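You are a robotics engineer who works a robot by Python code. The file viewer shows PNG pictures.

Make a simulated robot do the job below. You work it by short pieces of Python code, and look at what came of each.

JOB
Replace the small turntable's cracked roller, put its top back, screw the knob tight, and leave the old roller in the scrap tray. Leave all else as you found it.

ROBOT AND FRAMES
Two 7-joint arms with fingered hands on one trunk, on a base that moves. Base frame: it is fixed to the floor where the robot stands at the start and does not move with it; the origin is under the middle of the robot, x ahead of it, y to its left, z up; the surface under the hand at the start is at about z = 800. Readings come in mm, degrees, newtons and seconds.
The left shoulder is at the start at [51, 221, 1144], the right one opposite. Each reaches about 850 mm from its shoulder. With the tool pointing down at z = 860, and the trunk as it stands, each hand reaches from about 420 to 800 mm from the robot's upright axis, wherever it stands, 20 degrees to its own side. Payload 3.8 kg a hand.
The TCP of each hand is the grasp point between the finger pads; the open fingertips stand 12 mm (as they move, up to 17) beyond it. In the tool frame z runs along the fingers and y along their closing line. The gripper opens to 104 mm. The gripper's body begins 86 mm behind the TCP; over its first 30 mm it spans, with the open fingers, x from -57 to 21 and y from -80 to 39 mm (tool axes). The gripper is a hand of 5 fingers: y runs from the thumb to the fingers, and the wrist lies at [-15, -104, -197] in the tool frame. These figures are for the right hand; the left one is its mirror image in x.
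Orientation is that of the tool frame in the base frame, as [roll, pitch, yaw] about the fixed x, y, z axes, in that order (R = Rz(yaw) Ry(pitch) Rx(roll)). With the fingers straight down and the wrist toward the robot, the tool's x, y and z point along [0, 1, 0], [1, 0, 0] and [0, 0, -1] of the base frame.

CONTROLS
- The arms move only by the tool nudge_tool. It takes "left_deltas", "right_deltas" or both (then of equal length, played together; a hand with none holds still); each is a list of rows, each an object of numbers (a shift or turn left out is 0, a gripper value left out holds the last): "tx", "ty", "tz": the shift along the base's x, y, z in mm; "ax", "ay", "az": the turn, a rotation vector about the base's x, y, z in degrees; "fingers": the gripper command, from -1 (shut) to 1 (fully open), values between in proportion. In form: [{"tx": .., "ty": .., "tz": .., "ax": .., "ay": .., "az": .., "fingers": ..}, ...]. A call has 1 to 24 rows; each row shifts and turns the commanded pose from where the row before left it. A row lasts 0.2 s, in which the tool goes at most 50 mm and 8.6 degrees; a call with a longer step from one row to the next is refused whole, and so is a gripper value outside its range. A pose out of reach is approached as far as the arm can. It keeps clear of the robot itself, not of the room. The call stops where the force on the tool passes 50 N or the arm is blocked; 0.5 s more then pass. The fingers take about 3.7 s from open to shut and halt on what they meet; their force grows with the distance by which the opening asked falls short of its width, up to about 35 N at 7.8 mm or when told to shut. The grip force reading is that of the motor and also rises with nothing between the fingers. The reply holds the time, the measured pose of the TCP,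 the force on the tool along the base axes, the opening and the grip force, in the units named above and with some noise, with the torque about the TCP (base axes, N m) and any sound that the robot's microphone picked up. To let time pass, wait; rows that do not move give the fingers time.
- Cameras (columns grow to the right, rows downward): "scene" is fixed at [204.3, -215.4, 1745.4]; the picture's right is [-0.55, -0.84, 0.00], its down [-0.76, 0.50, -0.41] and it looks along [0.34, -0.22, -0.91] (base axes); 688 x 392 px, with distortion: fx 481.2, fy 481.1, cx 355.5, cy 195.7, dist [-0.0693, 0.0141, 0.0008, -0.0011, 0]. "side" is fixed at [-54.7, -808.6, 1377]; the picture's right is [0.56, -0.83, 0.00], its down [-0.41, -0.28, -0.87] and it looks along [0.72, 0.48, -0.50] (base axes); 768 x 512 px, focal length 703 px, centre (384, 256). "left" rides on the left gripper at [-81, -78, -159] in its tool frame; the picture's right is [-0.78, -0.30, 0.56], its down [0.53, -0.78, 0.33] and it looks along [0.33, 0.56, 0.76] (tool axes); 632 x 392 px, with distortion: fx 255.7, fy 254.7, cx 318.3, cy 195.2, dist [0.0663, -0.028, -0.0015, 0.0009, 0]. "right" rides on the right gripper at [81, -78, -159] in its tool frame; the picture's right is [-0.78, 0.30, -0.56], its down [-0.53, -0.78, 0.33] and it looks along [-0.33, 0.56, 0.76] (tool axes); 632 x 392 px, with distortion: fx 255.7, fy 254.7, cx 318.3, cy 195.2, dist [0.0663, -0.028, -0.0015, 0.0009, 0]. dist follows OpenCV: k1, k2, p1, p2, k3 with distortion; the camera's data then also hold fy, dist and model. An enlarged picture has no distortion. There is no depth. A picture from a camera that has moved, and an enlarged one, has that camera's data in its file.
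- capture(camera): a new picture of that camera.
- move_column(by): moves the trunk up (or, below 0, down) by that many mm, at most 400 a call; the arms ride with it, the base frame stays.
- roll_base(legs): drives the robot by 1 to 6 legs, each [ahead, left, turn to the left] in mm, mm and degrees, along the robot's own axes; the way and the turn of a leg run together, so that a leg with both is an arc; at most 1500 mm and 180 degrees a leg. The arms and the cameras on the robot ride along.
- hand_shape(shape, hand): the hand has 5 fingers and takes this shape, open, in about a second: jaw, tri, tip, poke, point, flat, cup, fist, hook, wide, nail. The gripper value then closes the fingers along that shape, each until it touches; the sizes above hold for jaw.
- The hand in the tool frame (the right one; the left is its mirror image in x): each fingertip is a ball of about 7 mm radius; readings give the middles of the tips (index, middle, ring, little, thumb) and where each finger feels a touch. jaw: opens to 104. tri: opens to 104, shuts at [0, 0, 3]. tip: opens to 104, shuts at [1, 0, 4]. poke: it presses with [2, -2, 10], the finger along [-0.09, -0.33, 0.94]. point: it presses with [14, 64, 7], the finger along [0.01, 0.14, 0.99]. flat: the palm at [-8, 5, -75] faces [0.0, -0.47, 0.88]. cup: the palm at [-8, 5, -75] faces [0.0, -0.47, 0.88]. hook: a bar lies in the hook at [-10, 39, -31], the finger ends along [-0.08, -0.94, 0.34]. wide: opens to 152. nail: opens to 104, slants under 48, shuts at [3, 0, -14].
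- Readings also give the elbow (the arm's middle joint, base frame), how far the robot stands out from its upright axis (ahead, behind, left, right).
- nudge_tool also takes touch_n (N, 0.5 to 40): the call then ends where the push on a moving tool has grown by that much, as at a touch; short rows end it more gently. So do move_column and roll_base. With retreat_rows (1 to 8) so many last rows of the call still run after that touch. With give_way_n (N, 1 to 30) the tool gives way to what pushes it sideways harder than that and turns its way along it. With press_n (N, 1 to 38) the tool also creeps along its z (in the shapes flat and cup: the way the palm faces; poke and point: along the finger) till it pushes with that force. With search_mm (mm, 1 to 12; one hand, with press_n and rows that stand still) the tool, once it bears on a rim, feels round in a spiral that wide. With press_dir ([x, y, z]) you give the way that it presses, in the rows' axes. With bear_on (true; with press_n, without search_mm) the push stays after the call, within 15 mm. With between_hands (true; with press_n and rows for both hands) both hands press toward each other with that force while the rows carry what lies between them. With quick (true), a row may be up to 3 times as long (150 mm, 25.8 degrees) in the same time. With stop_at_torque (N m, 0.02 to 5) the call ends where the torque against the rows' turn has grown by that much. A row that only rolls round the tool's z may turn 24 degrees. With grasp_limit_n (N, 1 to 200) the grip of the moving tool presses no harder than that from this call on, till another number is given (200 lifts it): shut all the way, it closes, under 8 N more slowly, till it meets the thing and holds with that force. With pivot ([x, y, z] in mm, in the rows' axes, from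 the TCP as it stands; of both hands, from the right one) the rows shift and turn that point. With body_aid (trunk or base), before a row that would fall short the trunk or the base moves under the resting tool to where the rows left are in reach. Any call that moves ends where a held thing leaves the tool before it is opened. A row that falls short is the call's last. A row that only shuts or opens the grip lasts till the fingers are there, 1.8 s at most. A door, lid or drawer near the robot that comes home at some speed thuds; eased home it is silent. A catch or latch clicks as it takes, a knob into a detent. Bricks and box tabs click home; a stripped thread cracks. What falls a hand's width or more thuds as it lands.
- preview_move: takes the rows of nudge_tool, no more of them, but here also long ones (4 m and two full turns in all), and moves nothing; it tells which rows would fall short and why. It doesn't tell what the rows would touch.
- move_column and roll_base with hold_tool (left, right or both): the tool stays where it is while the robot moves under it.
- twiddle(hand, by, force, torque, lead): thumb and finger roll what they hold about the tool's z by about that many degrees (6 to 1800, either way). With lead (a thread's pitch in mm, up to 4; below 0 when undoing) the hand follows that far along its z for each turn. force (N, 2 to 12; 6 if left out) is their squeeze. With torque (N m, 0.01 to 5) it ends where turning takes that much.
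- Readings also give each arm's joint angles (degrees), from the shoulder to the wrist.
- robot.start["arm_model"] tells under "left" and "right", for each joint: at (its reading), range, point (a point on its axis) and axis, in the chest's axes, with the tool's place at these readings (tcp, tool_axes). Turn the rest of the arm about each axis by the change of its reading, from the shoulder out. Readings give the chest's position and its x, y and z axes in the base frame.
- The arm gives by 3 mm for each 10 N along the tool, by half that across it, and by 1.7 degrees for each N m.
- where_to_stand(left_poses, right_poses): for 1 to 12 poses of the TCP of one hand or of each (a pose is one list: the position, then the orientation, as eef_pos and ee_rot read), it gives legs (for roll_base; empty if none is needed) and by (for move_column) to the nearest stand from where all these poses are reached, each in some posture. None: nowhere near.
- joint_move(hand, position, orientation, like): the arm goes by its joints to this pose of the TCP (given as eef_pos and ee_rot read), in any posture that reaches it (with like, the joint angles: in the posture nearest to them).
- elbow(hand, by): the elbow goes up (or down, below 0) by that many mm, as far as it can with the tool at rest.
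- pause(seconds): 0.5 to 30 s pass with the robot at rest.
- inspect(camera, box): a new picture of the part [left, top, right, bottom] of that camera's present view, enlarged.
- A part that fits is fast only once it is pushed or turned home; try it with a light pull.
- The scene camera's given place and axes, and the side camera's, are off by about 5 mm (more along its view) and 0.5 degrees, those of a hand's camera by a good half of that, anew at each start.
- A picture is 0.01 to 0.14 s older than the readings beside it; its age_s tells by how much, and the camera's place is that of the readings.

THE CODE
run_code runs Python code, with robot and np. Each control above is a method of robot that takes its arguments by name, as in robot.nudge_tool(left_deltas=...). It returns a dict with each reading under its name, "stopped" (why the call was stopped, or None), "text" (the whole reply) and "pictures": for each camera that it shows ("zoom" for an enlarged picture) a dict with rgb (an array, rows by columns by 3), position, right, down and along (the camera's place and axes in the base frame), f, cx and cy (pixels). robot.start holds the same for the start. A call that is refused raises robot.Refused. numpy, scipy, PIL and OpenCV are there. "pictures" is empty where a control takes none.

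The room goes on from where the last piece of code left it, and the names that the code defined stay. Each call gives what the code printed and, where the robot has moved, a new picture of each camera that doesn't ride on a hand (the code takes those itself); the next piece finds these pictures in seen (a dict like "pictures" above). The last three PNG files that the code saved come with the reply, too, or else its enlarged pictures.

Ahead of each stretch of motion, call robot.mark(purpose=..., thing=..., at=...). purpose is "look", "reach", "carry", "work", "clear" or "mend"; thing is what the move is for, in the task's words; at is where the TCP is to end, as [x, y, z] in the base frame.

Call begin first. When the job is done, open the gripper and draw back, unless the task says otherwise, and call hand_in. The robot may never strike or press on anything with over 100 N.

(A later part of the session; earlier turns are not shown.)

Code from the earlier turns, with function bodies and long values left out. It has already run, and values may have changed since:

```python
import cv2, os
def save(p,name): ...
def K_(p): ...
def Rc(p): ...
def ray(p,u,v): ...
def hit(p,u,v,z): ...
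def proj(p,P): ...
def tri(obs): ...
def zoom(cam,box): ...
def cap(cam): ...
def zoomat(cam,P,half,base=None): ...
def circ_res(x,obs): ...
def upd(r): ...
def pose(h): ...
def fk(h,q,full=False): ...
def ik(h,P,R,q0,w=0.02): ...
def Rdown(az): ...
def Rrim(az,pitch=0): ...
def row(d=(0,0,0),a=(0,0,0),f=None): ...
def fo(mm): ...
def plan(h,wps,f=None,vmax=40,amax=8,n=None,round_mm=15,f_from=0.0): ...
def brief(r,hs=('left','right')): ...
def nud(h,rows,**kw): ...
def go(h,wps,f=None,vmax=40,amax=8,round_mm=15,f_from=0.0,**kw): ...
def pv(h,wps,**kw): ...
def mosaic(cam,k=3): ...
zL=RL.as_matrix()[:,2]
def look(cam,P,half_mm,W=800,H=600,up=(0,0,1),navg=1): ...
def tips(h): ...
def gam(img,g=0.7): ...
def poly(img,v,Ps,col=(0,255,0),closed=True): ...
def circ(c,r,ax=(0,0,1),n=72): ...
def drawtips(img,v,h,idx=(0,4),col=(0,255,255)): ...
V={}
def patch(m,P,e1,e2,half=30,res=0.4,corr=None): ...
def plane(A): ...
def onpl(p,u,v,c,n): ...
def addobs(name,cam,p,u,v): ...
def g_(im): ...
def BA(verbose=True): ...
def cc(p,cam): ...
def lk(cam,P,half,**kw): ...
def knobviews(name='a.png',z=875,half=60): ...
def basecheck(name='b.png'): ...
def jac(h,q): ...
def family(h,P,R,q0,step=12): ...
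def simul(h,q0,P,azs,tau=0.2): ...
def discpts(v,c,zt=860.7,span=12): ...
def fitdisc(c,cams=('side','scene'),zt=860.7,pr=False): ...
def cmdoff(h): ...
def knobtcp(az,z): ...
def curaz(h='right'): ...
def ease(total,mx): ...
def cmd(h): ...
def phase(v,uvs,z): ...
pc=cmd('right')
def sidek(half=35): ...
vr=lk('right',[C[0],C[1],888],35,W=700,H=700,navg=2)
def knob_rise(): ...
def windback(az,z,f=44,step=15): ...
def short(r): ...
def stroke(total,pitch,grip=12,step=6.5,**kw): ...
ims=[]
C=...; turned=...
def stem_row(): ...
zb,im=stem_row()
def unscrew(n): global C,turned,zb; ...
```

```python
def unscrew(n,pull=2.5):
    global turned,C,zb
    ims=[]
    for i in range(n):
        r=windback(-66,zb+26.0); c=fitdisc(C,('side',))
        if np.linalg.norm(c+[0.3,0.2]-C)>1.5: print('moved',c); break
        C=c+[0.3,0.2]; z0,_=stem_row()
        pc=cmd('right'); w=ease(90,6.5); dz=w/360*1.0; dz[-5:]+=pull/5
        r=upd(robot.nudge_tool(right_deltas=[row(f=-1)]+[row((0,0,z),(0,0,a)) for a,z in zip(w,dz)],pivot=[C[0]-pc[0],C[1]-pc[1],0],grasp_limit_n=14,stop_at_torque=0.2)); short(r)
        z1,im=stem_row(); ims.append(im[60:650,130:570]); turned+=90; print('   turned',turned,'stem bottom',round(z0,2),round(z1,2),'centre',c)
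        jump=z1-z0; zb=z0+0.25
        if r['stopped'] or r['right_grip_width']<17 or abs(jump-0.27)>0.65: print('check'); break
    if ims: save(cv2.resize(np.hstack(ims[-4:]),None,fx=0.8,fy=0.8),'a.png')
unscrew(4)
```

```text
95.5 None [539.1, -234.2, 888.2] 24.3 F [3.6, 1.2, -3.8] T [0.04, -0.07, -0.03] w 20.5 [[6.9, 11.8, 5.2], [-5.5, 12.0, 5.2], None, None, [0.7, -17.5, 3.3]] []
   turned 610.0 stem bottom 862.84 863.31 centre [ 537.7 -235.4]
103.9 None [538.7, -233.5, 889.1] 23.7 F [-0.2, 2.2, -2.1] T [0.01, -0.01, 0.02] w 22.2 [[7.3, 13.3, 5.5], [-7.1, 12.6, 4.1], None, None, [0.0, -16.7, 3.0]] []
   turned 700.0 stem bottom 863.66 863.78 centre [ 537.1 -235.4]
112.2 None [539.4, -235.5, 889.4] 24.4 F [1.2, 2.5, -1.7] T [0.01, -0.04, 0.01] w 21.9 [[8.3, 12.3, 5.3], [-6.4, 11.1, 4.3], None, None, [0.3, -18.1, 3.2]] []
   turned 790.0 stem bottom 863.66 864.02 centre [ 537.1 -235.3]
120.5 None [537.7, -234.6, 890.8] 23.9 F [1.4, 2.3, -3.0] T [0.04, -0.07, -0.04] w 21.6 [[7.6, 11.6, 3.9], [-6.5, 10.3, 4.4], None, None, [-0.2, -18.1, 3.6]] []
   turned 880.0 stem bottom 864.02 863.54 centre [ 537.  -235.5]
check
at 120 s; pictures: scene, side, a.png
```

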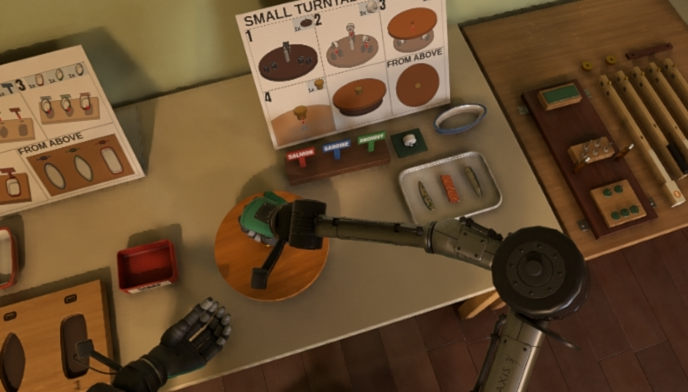

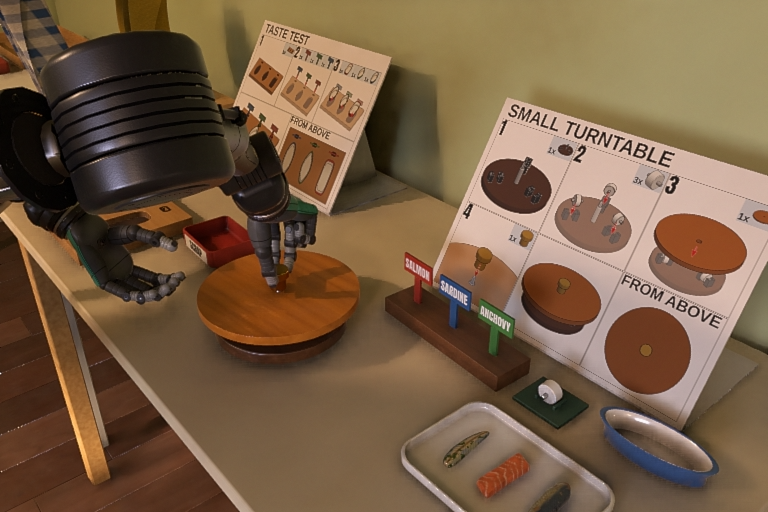

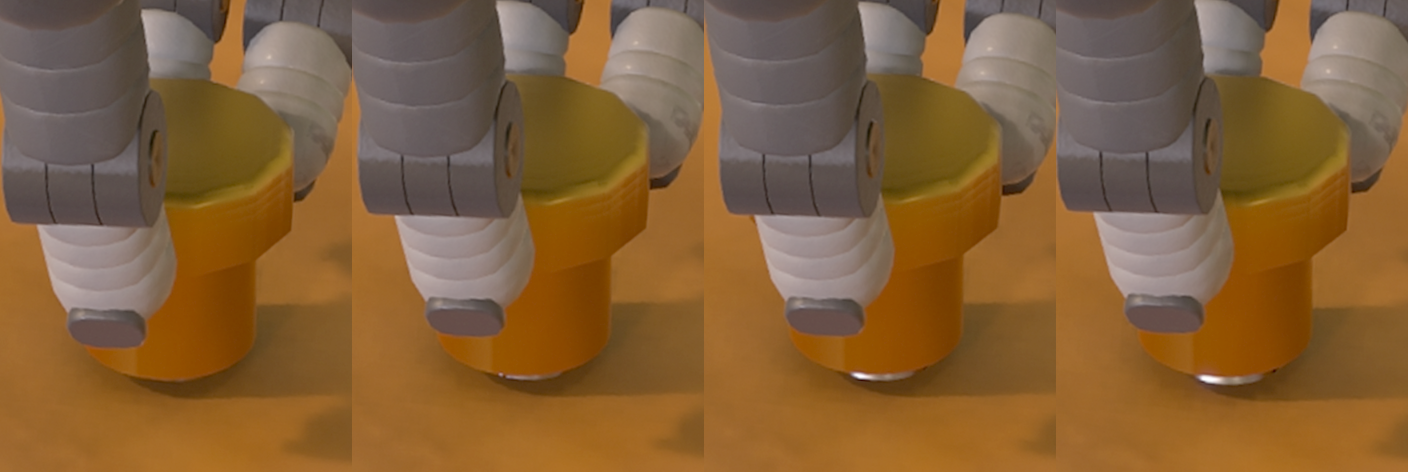

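```python
OFF=np.array([0.2,-1.9,0])
def unscrew(n,pull=2.4):
    global turned,C,zb
    ims=[]
    for i in range(n):
        r=windback(-66,zb+26.0); c=fitdisc(C,('side',))
        if np.linalg.norm(c+[0.3,0.2]-C)>2: print('moved',c); break
        C=c+[0.3,0.2]; z0,_=stem_row()
        pc=cmd('right'); w=ease(90,6.5); dz=w/360*1.0; dz[-5:]+=pull/5
        r=upd(robot.nudge_tool(right_deltas=[row(f=-1)]+[row((0,0,z),(0,0,a)) for a,z in zip(w,dz)],pivot=[C[0]-pc[0],C[1]-pc[1],0],grasp_limit_n=14,stop_at_torque=0.2)); short(r)
        C=fitdisc(C,('side',))+[0.3,0.2]
        z1,im=stem_row(); ims.append(im[30:650,130:570]); turned+=90; print('   turned',turned,'stem bottom',round(z0,2),round(z1,2),'centre',C)
        jump=z1-z0; ok=abs(z0-zb)<0.8; zb=z0+0.25
        if r['stopped'] or r['right_grip_width']<17 or jump>0.9 or not ok or r['right_wrist_force'][2]>-0.8: print('check'); break
    if ims: save(cv2.resize(np.hstack(ims[-4:]),None,fx=0.8,fy=0.8),'a.png')
C=fitdisc(C,('side',))+[0.3,0.2]; print(C,stem_row()[0])
unscrew(8)
```

```text
[ 536.3 -235.7] 864.2535037316746
128.5 None [538.5, -234.7, 890.7] 24.0 F [1.6, 2.7, -2.7] T [0.04, -0.07, -0.04] w 21.2 [[7.3, 11.7, 4.6], [-5.2, 10.6, 5.2], None, None, [0.2, -19.3, 3.4]] []
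   turned 970.0 stem bottom 864.37 864.49 centre [ 535.6 -235.9]
137.4 None [537.6, -234.3, 891.2] 23.9 F [-0.7, 2.8, -1.6] T [0.01, -0.03, -0.04] w 22.3 [[7.0, 11.9, 3.9], [-6.9, 11.7, 4.4], None, None, [0.7, -19.0, 3.0]] []
   turned 1060.0 stem bottom 864.49 864.73 centre [ 535.6 -235.9]
145.4 None [536.8, -233.7, 890.4] 24.0 F [-0.4, 4.4, -2.6] T [0.01, 0.01, -0.05] w 22.7 [[7.7, 11.6, 3.5], [-7.0, 12.2, 4.5], None, None, [0.4, -18.6, 2.9]] []
   turned 1150.0 stem bottom 864.73 864.96 centre [ 535.3 -236.2]
153.9 None [536.2, -234.5, 891.6] 24.2 F [0.0, 3.1, -1.2] T [0.01, -0.06, -0.02] w 22.7 [[8.1, 11.5, 4.1], [-6.2, 11.8, 4.2], None, None, [0.2, -16.9, 2.1]] []
   turned 1240.0 stem bottom 864.96 865.2 centre [ 535.2 -236.4]
161.8 None [538.8, -235.3, 891.9] 23.7 F [1.2, 0.5, -4.4] T [-0.01, -0.04, -0.04] w 20.0 [[7.9, 10.9, 4.7], [-6.0, 10.4, 5.1], None, None, [1.4, -19.4, 2.8]] []
   turned 1330.0 stem bottom 865.2 865.44 centre [ 534.9 -236.6]
169.8 None [537.6, -236.3, 892.0] 24.3 F [-0.4, 3.1, -3.6] T [0.08, -0.02, -0.03] w 20.7 [[7.6, 11.3, 5.0], [-5.3, 10.2, 3.7], None, None, [1.4, -17.7, 2.7]] []
   turned 1420.0 stem bottom 865.44 865.67 centre [ 534.9 -236.7]
178.6 None [534.8, -236.0, 893.2] 23.7 F [-1.0, 0.0, -1.4] T [0.0, 0.03, 0.0] w 24.1 [[5.9, 14.7, 3.9], [-7.2, 15.1, 4.6], None, None, [-0.8, -14.7, 2.9]] []
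   turned 1510.0 stem bottom 865.67 866.03 centre [ 534.9 -236.7]
186.7 None [537.3, -236.7, 894.5] 24.3 F [0.5, 1.3, -1.8] T [0.02, 0.0, 0.0] w 21.7 [[6.4, 12.0, 5.0], [-6.1, 12.6, 4.0], None, None, [0.6, -16.9, 3.2]] []
   turned 1600.0 stem bottom 866.03 866.14 centre [ 534.9 -236.8]
at 187 s; pictures: scene, side, a.png
```

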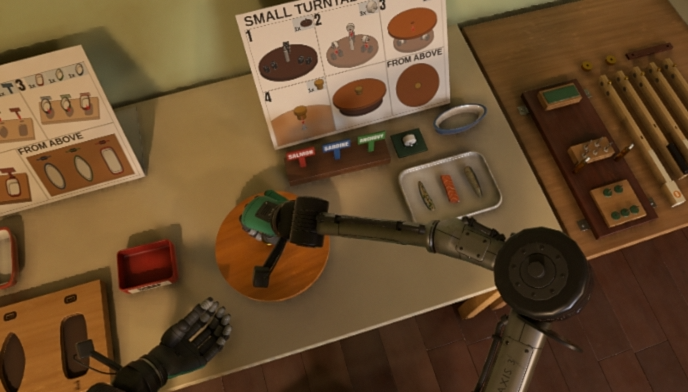

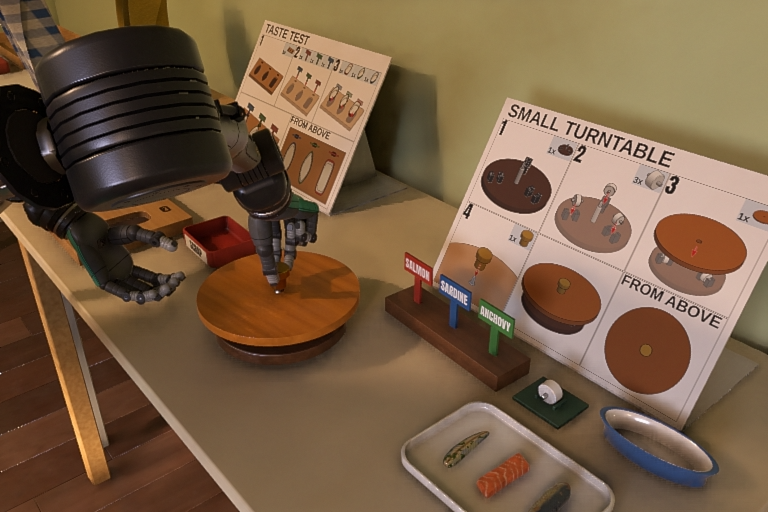

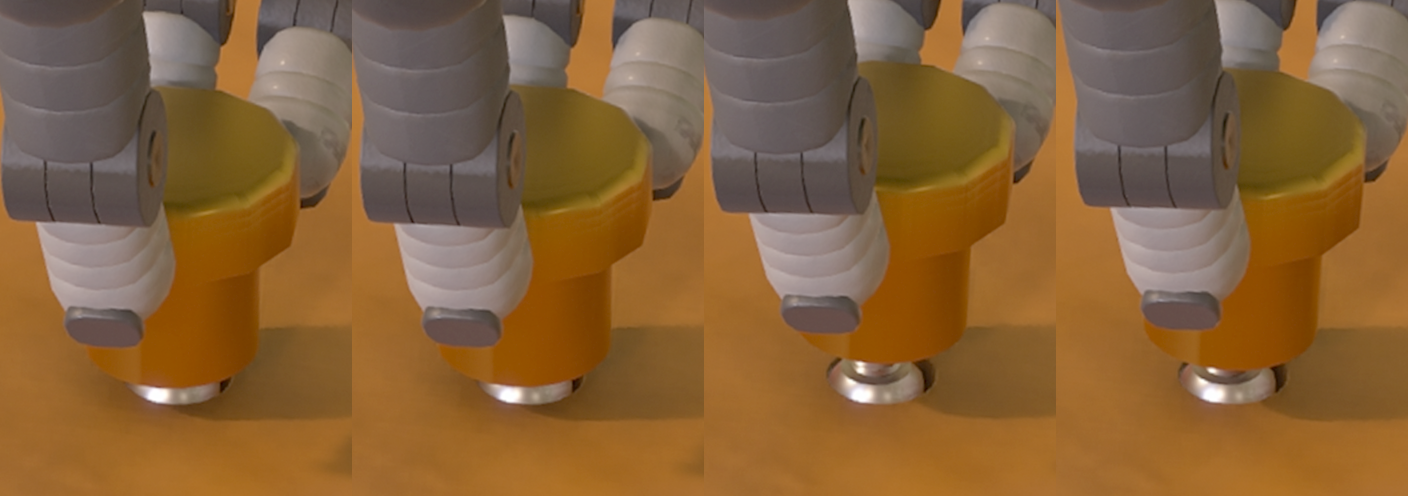

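```python
KP=np.array([445.,-385.])
robot.mark(purpose='carry',thing='knob',at=[KP[0],KP[1],826.5])
r=nud('right',[row((0,0,z)) for z in(2,3,4,5,5,5)],touch_n=3)
zb_,im=stem_row(); 
v=lk('left',[C[0],C[1],878],35,W=700,H=700,navg=2); V['lk']=v
save(np.hstack([im,gam(v['rgb'],0.6)]),'a.png'); print(cmd('right'))
```

```text
t 188.3 stopped: None
right [534.7, -235.4, 918.7] [-179.8, 0.3, 114.2] F [0.3, -0.2, -0.6] T [-0.02, 0.03, 0.01] w 21.0 gf 14.2 
  tips [[8.6, 16.0, 4.1], [-9.5, 15.6, 4.7], [-25.0, -4.0, -65.7], [-37.4, -5.0, -71.5], [0.3, -23.2, 3.5]] 
  q [-38.3, 122.5, 33.1, 110.8, 87.8, -31.4, 26.7] elb [194.1, -462.1, 1243.5]
  > right_touch: [[6.8, 12.1, 4.6], [-6.4, 11.4, 3.0], -, -, [0.4, -17.6, 4.4]]
  > right joints allow a turn about the tool's z of: [110.0, 0.0]
[ 536.3 -236.   919.2]
at 188 s; pictures: scene, side, a.png
```

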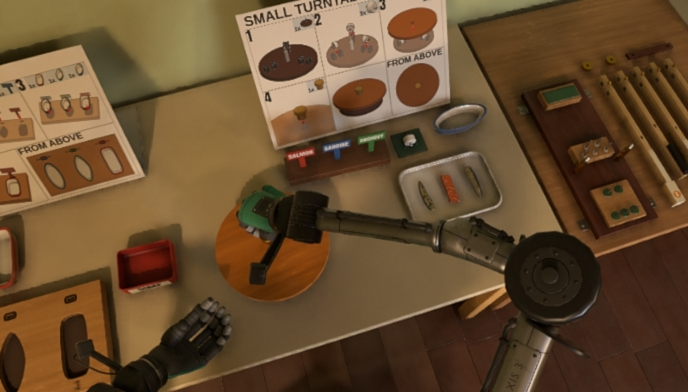

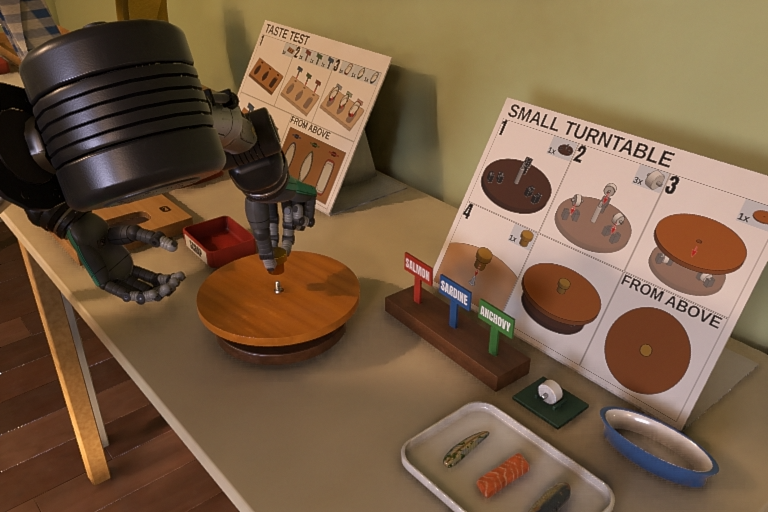

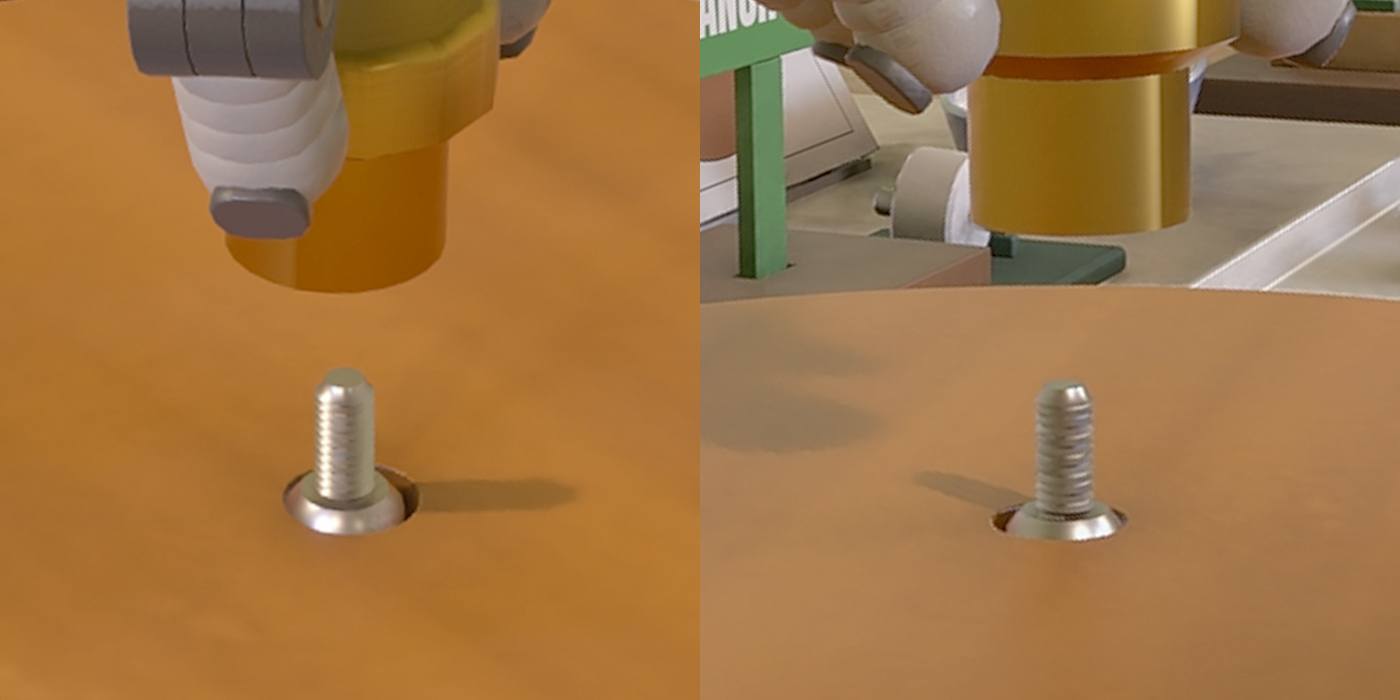

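```python
print('stud',tri([(V['sk'],345,377),(V['lk'],363,384)]),'hole',tri([(V['sk'],351,499),(V['lk'],359,521)]),'knob bottom',tri([(V['sk'],336,238),(V['lk'],381,215)]))
wps=[([465,-352,915],Rdown(5)),([KP[0],KP[1],885],Rdown(0)),([KP[0],KP[1],836],None)]
pv('right',wps,vmax=30)
go('right',wps,vmax=30)
r=nud('right',[row((0,0,-1.2))]*11,touch_n=1.5); print(cmd('right'))
v=lk('side',[KP[0],KP[1],818],45,W=700,H=700,navg=2); save(gam(v['rgb'],0.6),'a.png')
```

```text
stud (array([ 533.8, -236.7,  874.8]), [0.42, 0.42]) hole (array([ 534.3, -237.1,  860.4]), [0.4, 0.4]) knob bottom (array([ 532.1, -237.3,  892. ]), [0.41, 0.41])
9 every row is in reach
right fingertips at the last pose, as now bent (base frame): [[463.0, -377.0, 832.0], [463.0, -395.0, 832.0], [442.0, -411.0, 902.0], [441.0, -423.0, 907.0], [424.0, -386.0, 833.0]]
t 190.5 stopped: None
right [446.1, -384.3, 835.0] [180.0, 0.0, 90.0] F [0.2, 0.2, 0.1] T [0.04, 0.04, -0.01] w 21.3 gf 13.8 
  tips [[7.9, 15.7, 3.8], [-9.5, 15.6, 4.7], [-25.0, -4.0, -65.7], [-37.4, -5.0, -71.5], [-0.2, -23.5, 1.9]] 
  q [-23.9, 70.9, 20.5, 120.9, 52.7, -53.7, 28.6] elb [29.9, -499.8, 1058.6]
  > right_touch: [[5.6, 11.8, 4.8], [-6.9, 11.6, 4.2], -, -, [-1.2, -18.3, 3.0]]
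  > right joints allow a turn about the tool's z of: [80.0, -50.0]
t 193.3 stopped: stopped in row 11 (right hand): the force on the tool changed by as much as was asked; the commanded pose now lies on the row's line, as far along as the tool got
right [446.9, -383.7, 824.4] [179.9, 0.0, 90.1] F [-0.1, -0.1, -0.4] T [0.02, 0.01, -0.01] w 20.9 gf 13.6 
  tips [[7.9, 15.7, 3.8], [-9.5, 15.6, 4.7], [-25.0, -4.0, -65.7], [-37.4, -5.0, -71.5], [-0.2, -23.5, 1.9]] 
  q [-23.4, 71.1, 18.5, 120.1, 51.8, -52.4, 29.1] elb [31.6, -502.1, 1058.0]
  > right_touch: [[6.1, 11.9, 5.1], [-7.4, 12.0, 4.0], -, -, [-1.4, -17.2, 3.1]]
  > right joints allow a turn about the tool's z of: [80.0, -190.0]
  > stopped in row 11 (right hand): the force on the tool changed by as much as was asked; the commanded pose now lies on the row's line, as far along as the tool got
[ 446.9 -386.   824.8]
at 193 s; pictures: scene, side, a.png
```

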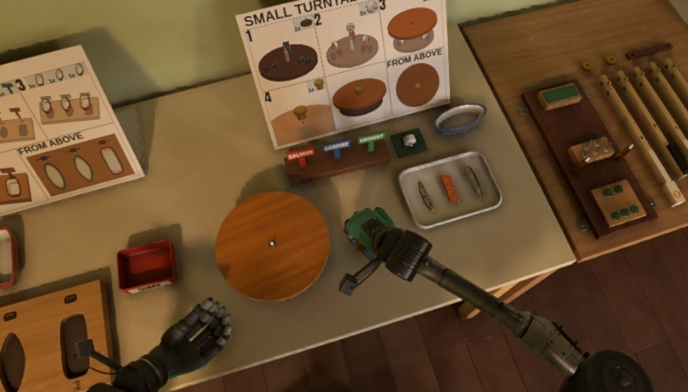

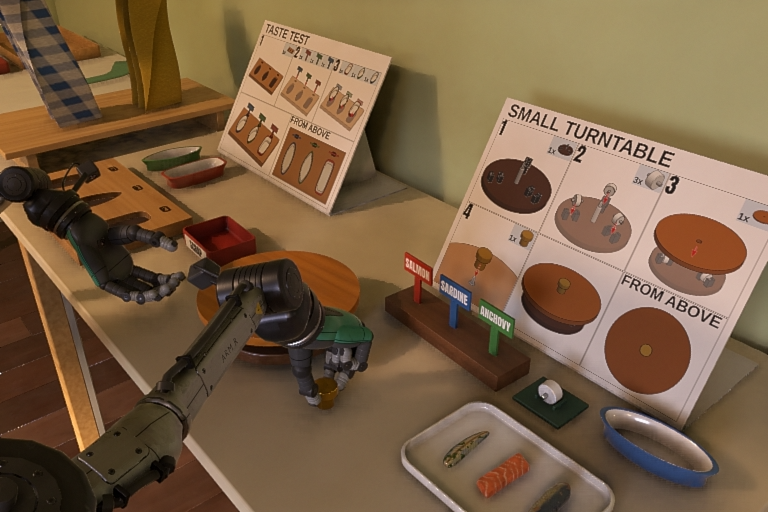

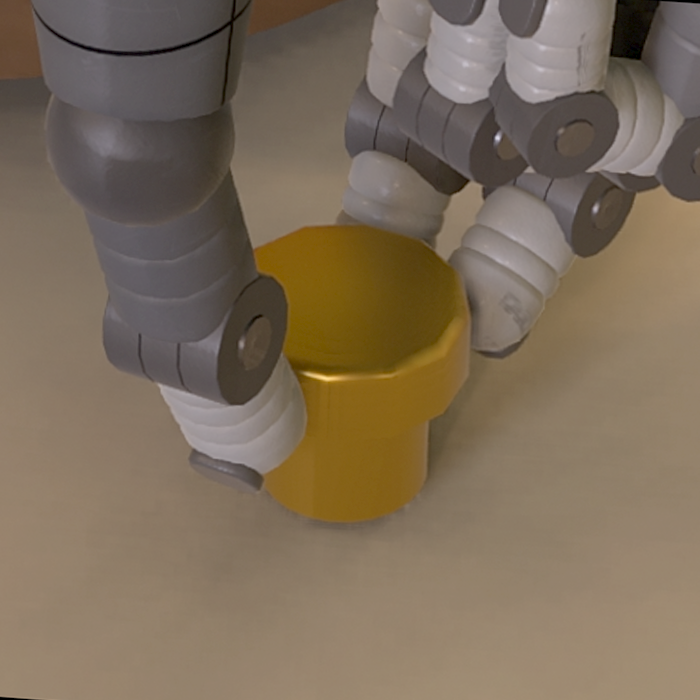

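```python
vs=v
vr=lk('right',[KP[0],KP[1],818],35,W=700,H=700,navg=2)
vb=lk('right',[C[0]-30,C[1]-50,820],110,W=900,H=700,navg=2); im=gam(vb['rgb'],0.5)
for z,r_ in[(860.7,110),(848.7,110),(800,90),(820,90)]: poly(im,vb,circ([534,-236.7,z],r_))
save(np.hstack([gam(vr['rgb']),im]),'a.png')
for z in(796,798,800): print(hit(vs,343,467,z),hit(vs,344,300,z+28.5))
```

```text
[ 446.  -382.9  796. ] [ 446.2 -383.   824.5]
[ 444.3 -384.3  798. ] [ 444.4 -384.5  826.5]
[ 442.6 -385.8  800. ] [ 442.6 -386.   828.5]
at 193 s; pictures: a.png
```

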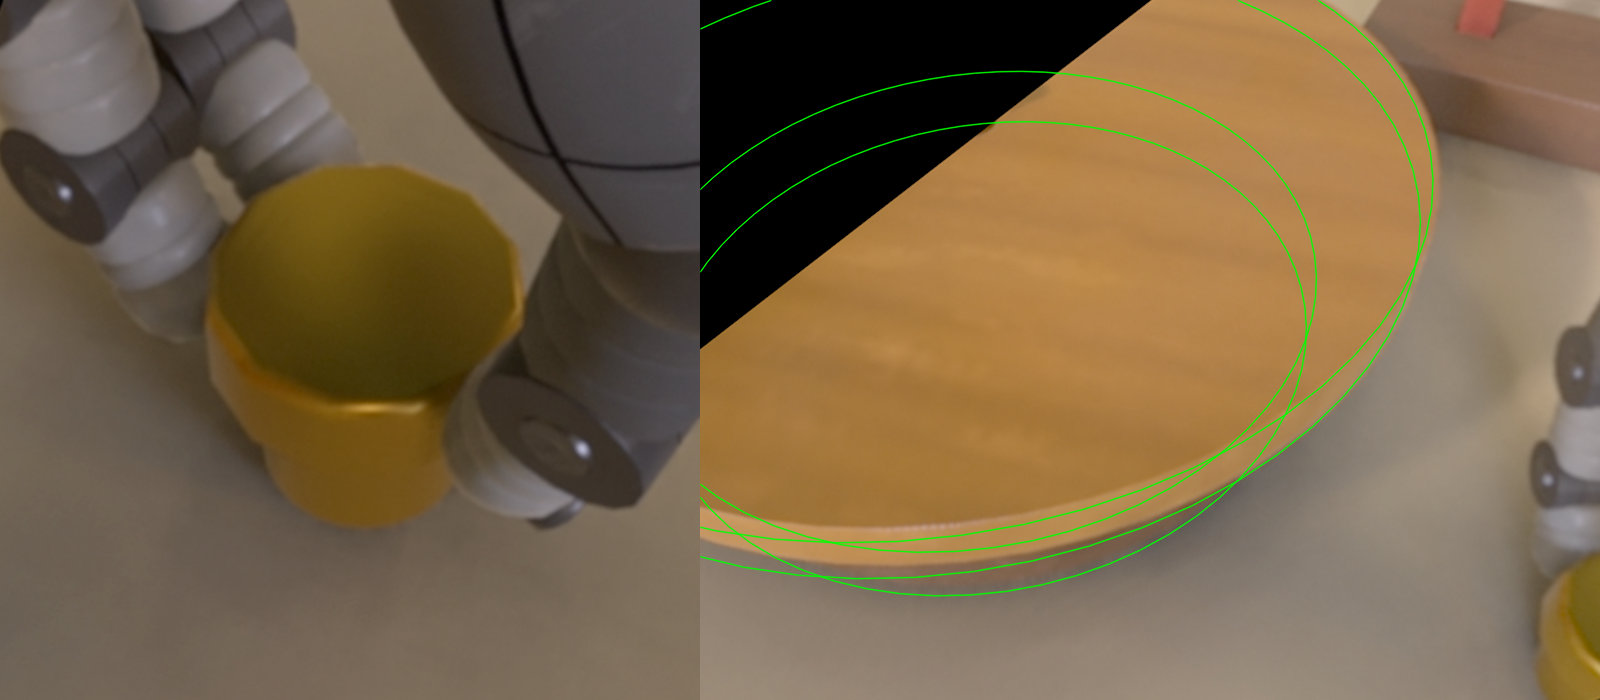

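```python
KNOB_TCP=cmd('right')+[0,0,-0.7]
robot.mark(purpose='clear',thing='knob',at=[460,-385,935])
r=nud('right',[row((0,0,-0.7)),row(f=fo(46))]+[row((0,0,15)),row((0,0,25)),row((4,0,30)),row((6,0,28)),row((3,0,13))])
C=fitdisc(C,('side',))+[0.3,0.2]; print(C)
T=np.r_[C,861.0]-126*zL
robot.mark(purpose='reach',thing="turntable's top",at=(np.r_[C,855]-82.5*zL).tolist())
d=T-cmd('left'); r=nud('left',[row(d*k,f=fo(30)) for k in(0.2,0.3,0.3,0.2)])
def leftviews(P,half=70,cams=('left','side')):
    ims=[]
    for c in cams:
        v=lk(c,P,half,W=750,H=650,navg=2); V[c]=v; im=gam(v['rgb'],0.5); drawtips(im,v,'left',(0,1,2,4)); ims.append(im)
        for z,r_ in[(860.7,110),(848.7,110),(820,90)]: poly(im,v,circ([C[0],C[1],z],r_,n=180))
    return np.hstack(ims)
save(leftviews(T+[0,0,-15]),'a.png'); basecheck('b.png')
```

```text
t 196.2 stopped: None
right [459.1, -388.5, 936.6] [180.0, 0.0, 90.1] F [0.0, 0.4, 0.6] T [0.02, -0.01, 0.0] w 45.8 gf 0.0 
  tips [[8.5, 30.5, 4.0], [-8.9, 29.9, 4.1], [-25.8, -6.8, -57.1], [-36.7, -7.9, -61.6], [0.1, -30.9, 2.7]] 
  q [-18.3, 75.0, 31.4, 122.0, 65.3, -66.6, 25.7] elb [44.1, -508.1, 1079.8]
  > right joints allow a turn about the tool's z of: [160.0, -190.0]
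[ 534.7 -236.4]
t 197.6 stopped: None
left [490.9, -118.3, 860.4] [-89.9, 0.0, -159.9] F [-0.6, -0.1, -0.4] T [-0.02, 0.0, 0.04] w 27.2 gf 0.0 
  tips [[-5.4, 22.3, 3.4], [11.0, 21.7, 4.4], [27.5, 23.5, 0.6], [42.3, 24.5, -12.0], [0.4, -21.8, 3.2]] 
  q [24.3, 8.8, -34.1, 103.5, 45.0, -65.5, 147.3] elb [153.3, 249.1, 871.7]
  > left joints allow a turn about the tool's z of: [100.0, -70.0]
at 198 s; pictures: scene, side, a.png, b.png
```

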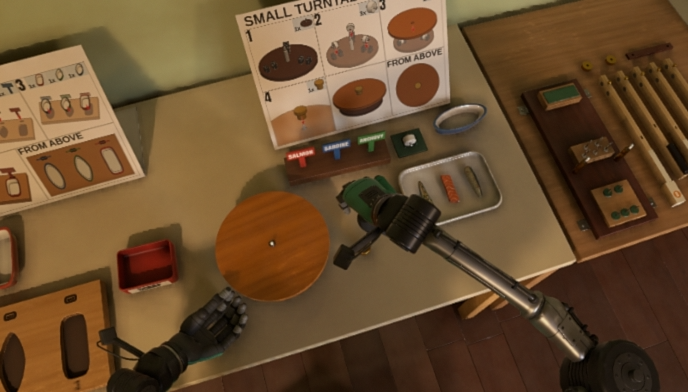

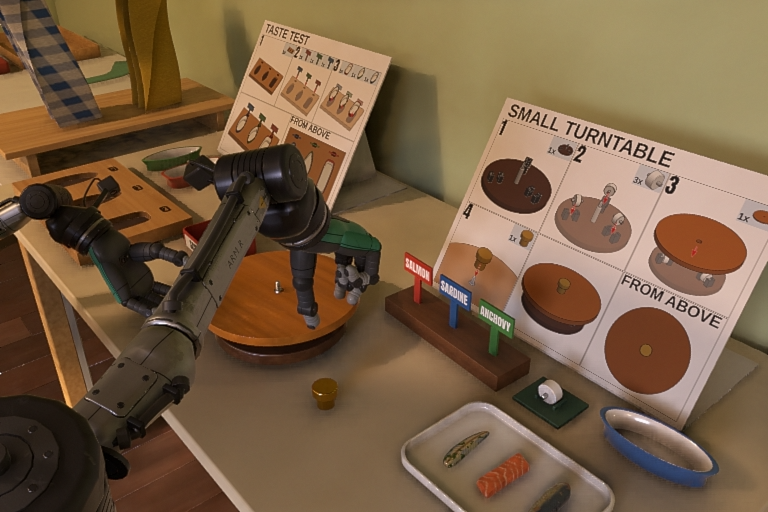

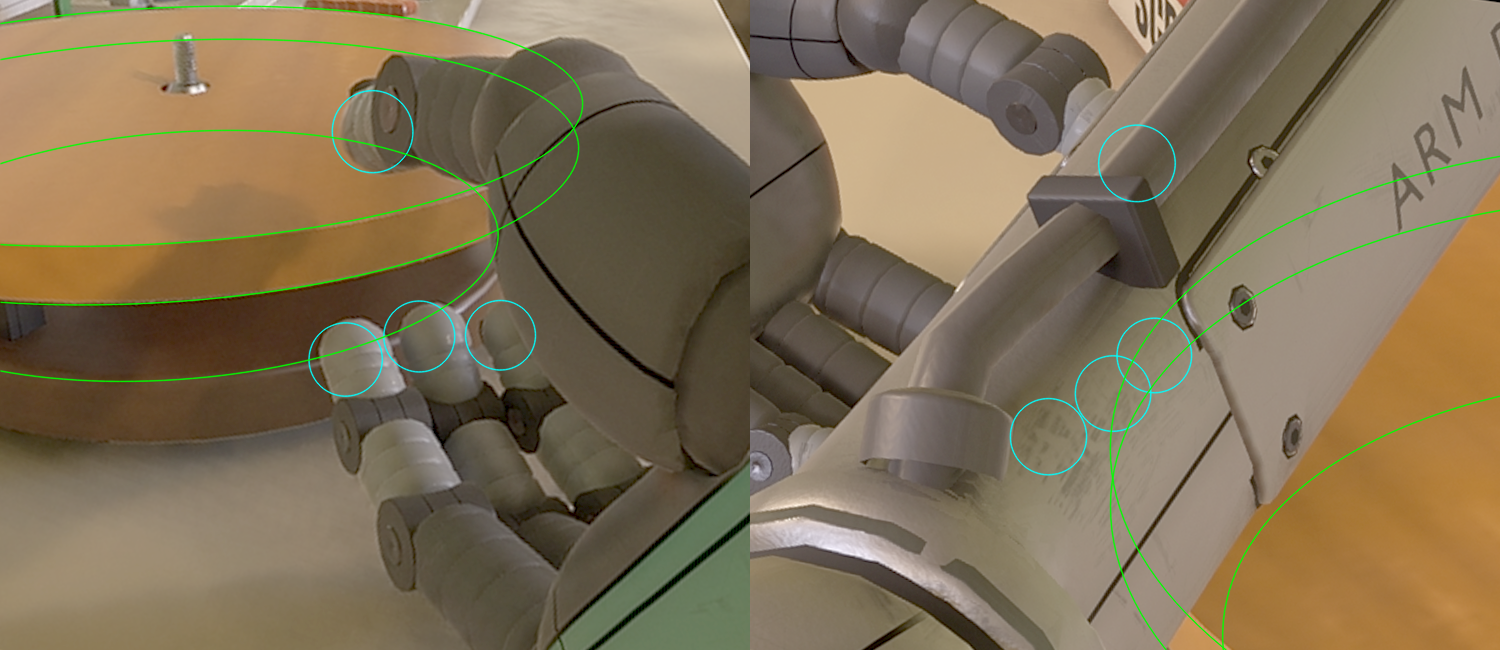

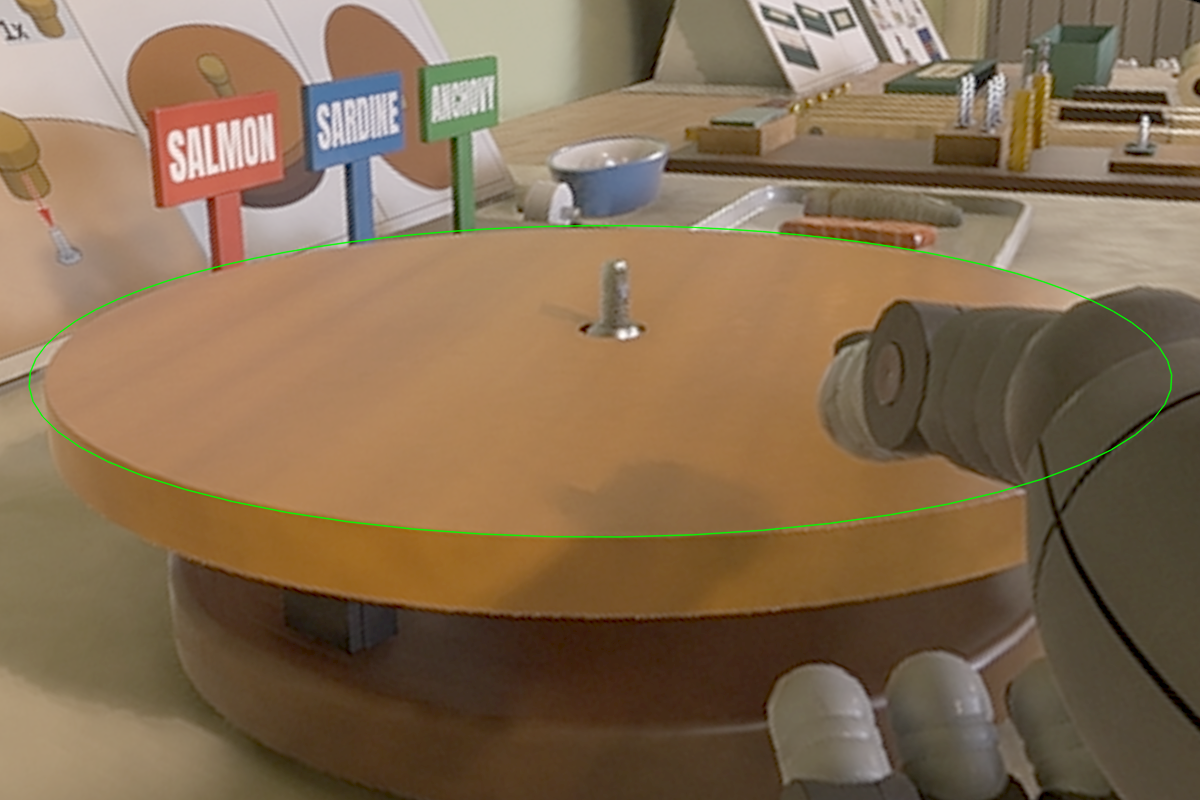

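```python
hc=hit(V['lb'],612,329,860.7); h=hit(V['lb'],352,652,820); print(hc,'fork az',np.degrees(np.arctan2(*(h[:2]-hc[:2])[::-1])),np.linalg.norm(h[:2]-hc[:2]))
r=nud('left',[row(zL*43.5/9)]*9,touch_n=2.5)
if not r['stopped']:
    r=nud('left',[row((0,0,-1.9),f=fo(23)),row((0,0,-1.9),f=fo(19)),row((0,0,-1.9),f=fo(15)),row(f=-1),row(),row()],grasp_limit_n=200)
save(leftviews(pose('left')[0]+[0,0,-10]),'a.png'); basecheck('b.png')
```

```text
[ 532.  -235.1  860.7] fork az 59.18041023621137 77.25173567310063
t 200.0 stopped: stopped in row 9 (left hand): the force on the tool changed by as much as was asked; the commanded pose now lies on the row's line, as far along as the tool got
left [504.7, -153.5, 861.3] [-89.9, 0.0, -160.2] F [0.3, 0.1, 0.3] T [-0.03, -0.01, 0.01] w 27.2 gf 0.0 
  tips [[-5.4, 22.3, 3.4], [11.0, 21.7, 4.4], [27.5, 23.5, 0.6], [42.3, 24.5, -12.0], [0.4, -21.8, 3.2]] 
  q [27.8, 3.7, -36.0, 97.3, 42.3, -64.5, 147.9] elb [171.6, 220.5, 879.1]
  > left joints allow a turn about the tool's z of: [90.0, -80.0]
  > stopped in row 9 (left hand): the force on the tool changed by as much as was asked; the commanded pose now lies on the row's line, as far along as the tool got
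at 200 s; pictures: scene, side, a.png, b.png
```

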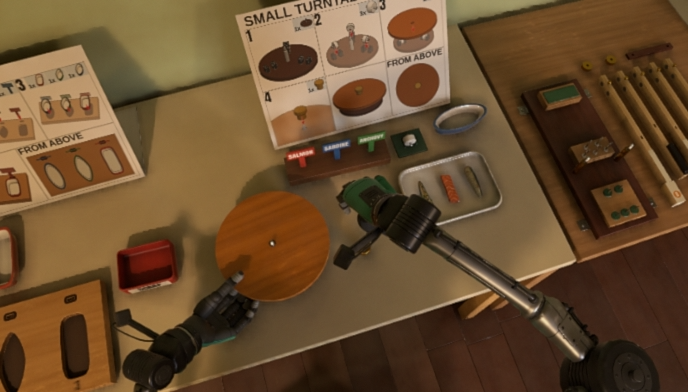

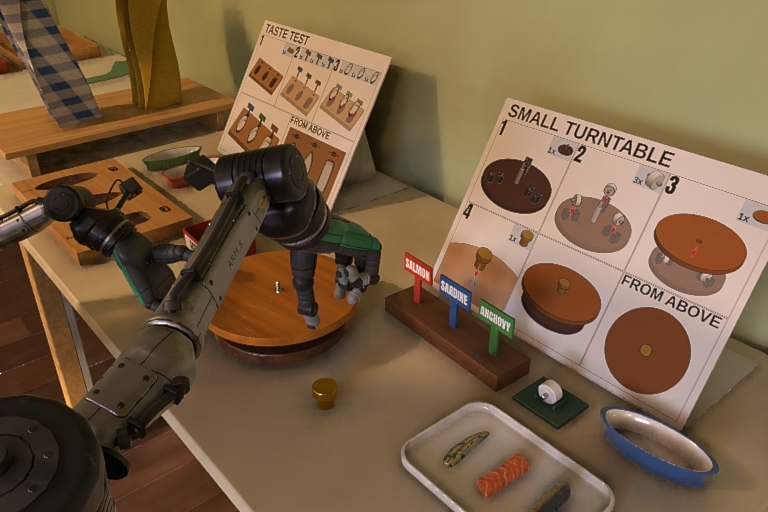

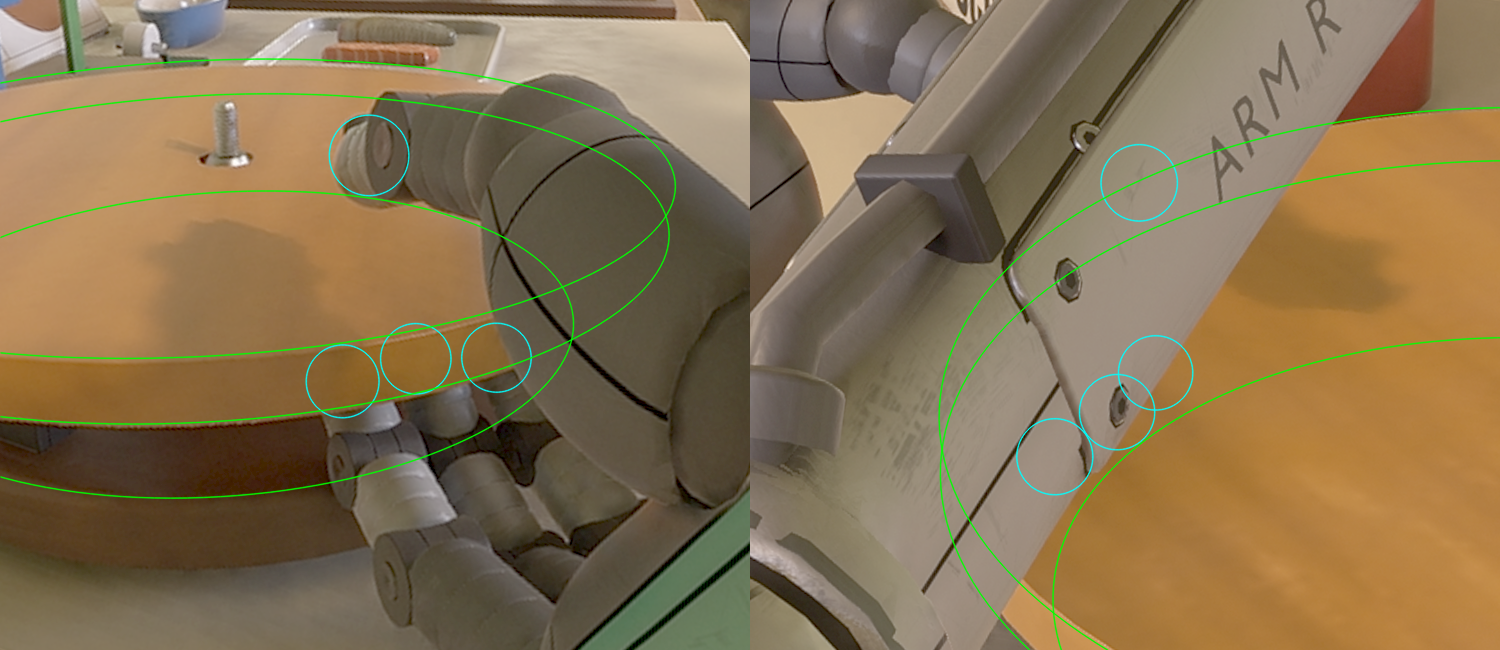

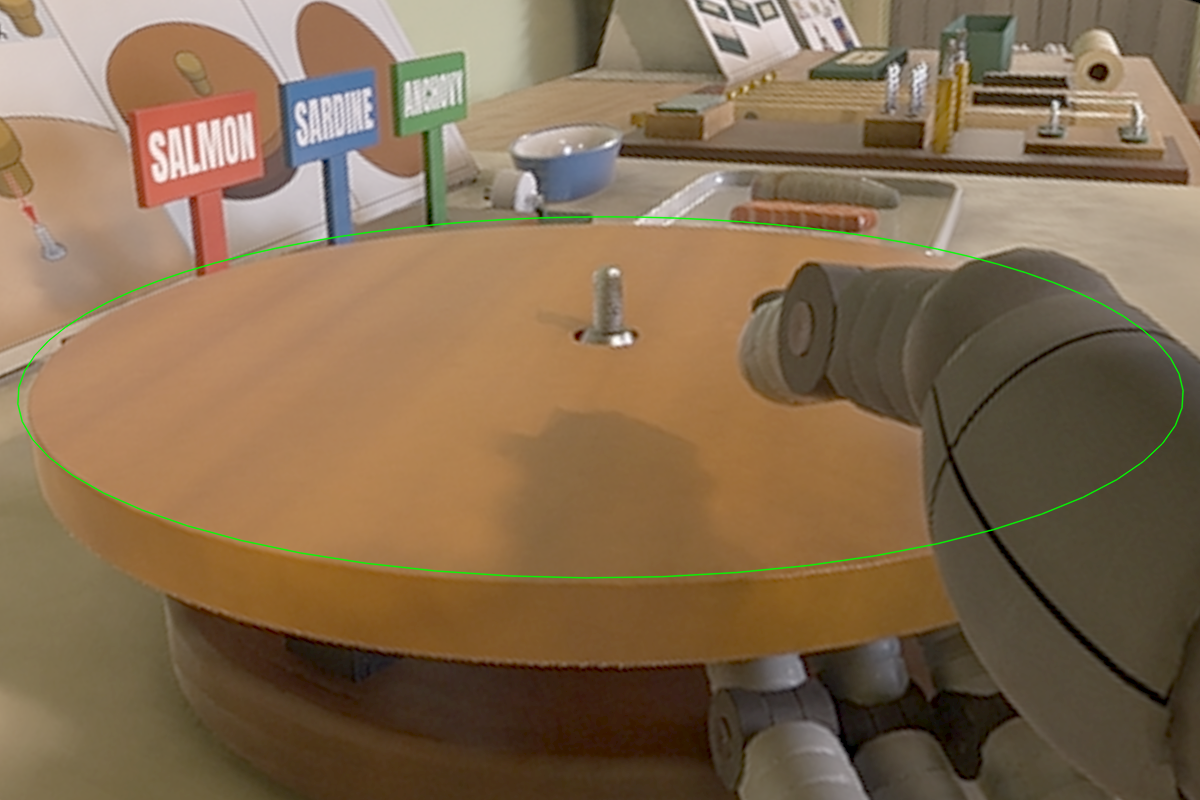

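```python
print(cmd('left'))
r=nud('left',[row((0,0,0),f=fo(22)),row(zL*2+[0,0,-1.5],f=fo(18)),row(zL*1.5+[0,0,-2],f=fo(14)),row((0,0,-2),f=fo(10)),row(f=-1),row(),row()],grasp_limit_n=200)
save(leftviews(pose('left')[0]+[0,0,-10],cams=('left','scene')),'a.png'); basecheck('b.png')
```

```text
[ 505.1 -151.9  861. ]
t 202.1 stopped: None
left [504.5, -151.2, 855.3] [-89.8, 0.5, -159.8] F [-2.1, 4.8, 1.6] T [0.12, -0.16, 0.05] w 14.4 gf 35.2 
  tips [[-3.1, 13.7, 3.9], [11.0, 13.5, 2.5], [27.2, 13.9, 0.0], [44.1, 14.0, -12.4], [0.5, -7.1, -0.3]] 
  q [27.5, 3.6, -36.2, 96.6, 41.9, -63.4, 147.1] elb [169.8, 221.0, 876.6]
  > left_mean force: [-1.71, 5.22, 2.79]
  > left_touch: [[-2.8, 9.6, 2.9], [11.7, 10.1, 2.6], [28.2, 9.2, 0.1], [42.2, 10.7, -9.9], [0.2, -1.6, 0.4]]
  > right_mean force: [0.07, 0.06, 0.06]
  > left joints allow a turn about the tool's z of: [90.0, -80.0]
at 202 s; pictures: scene, side, a.png, b.png
```

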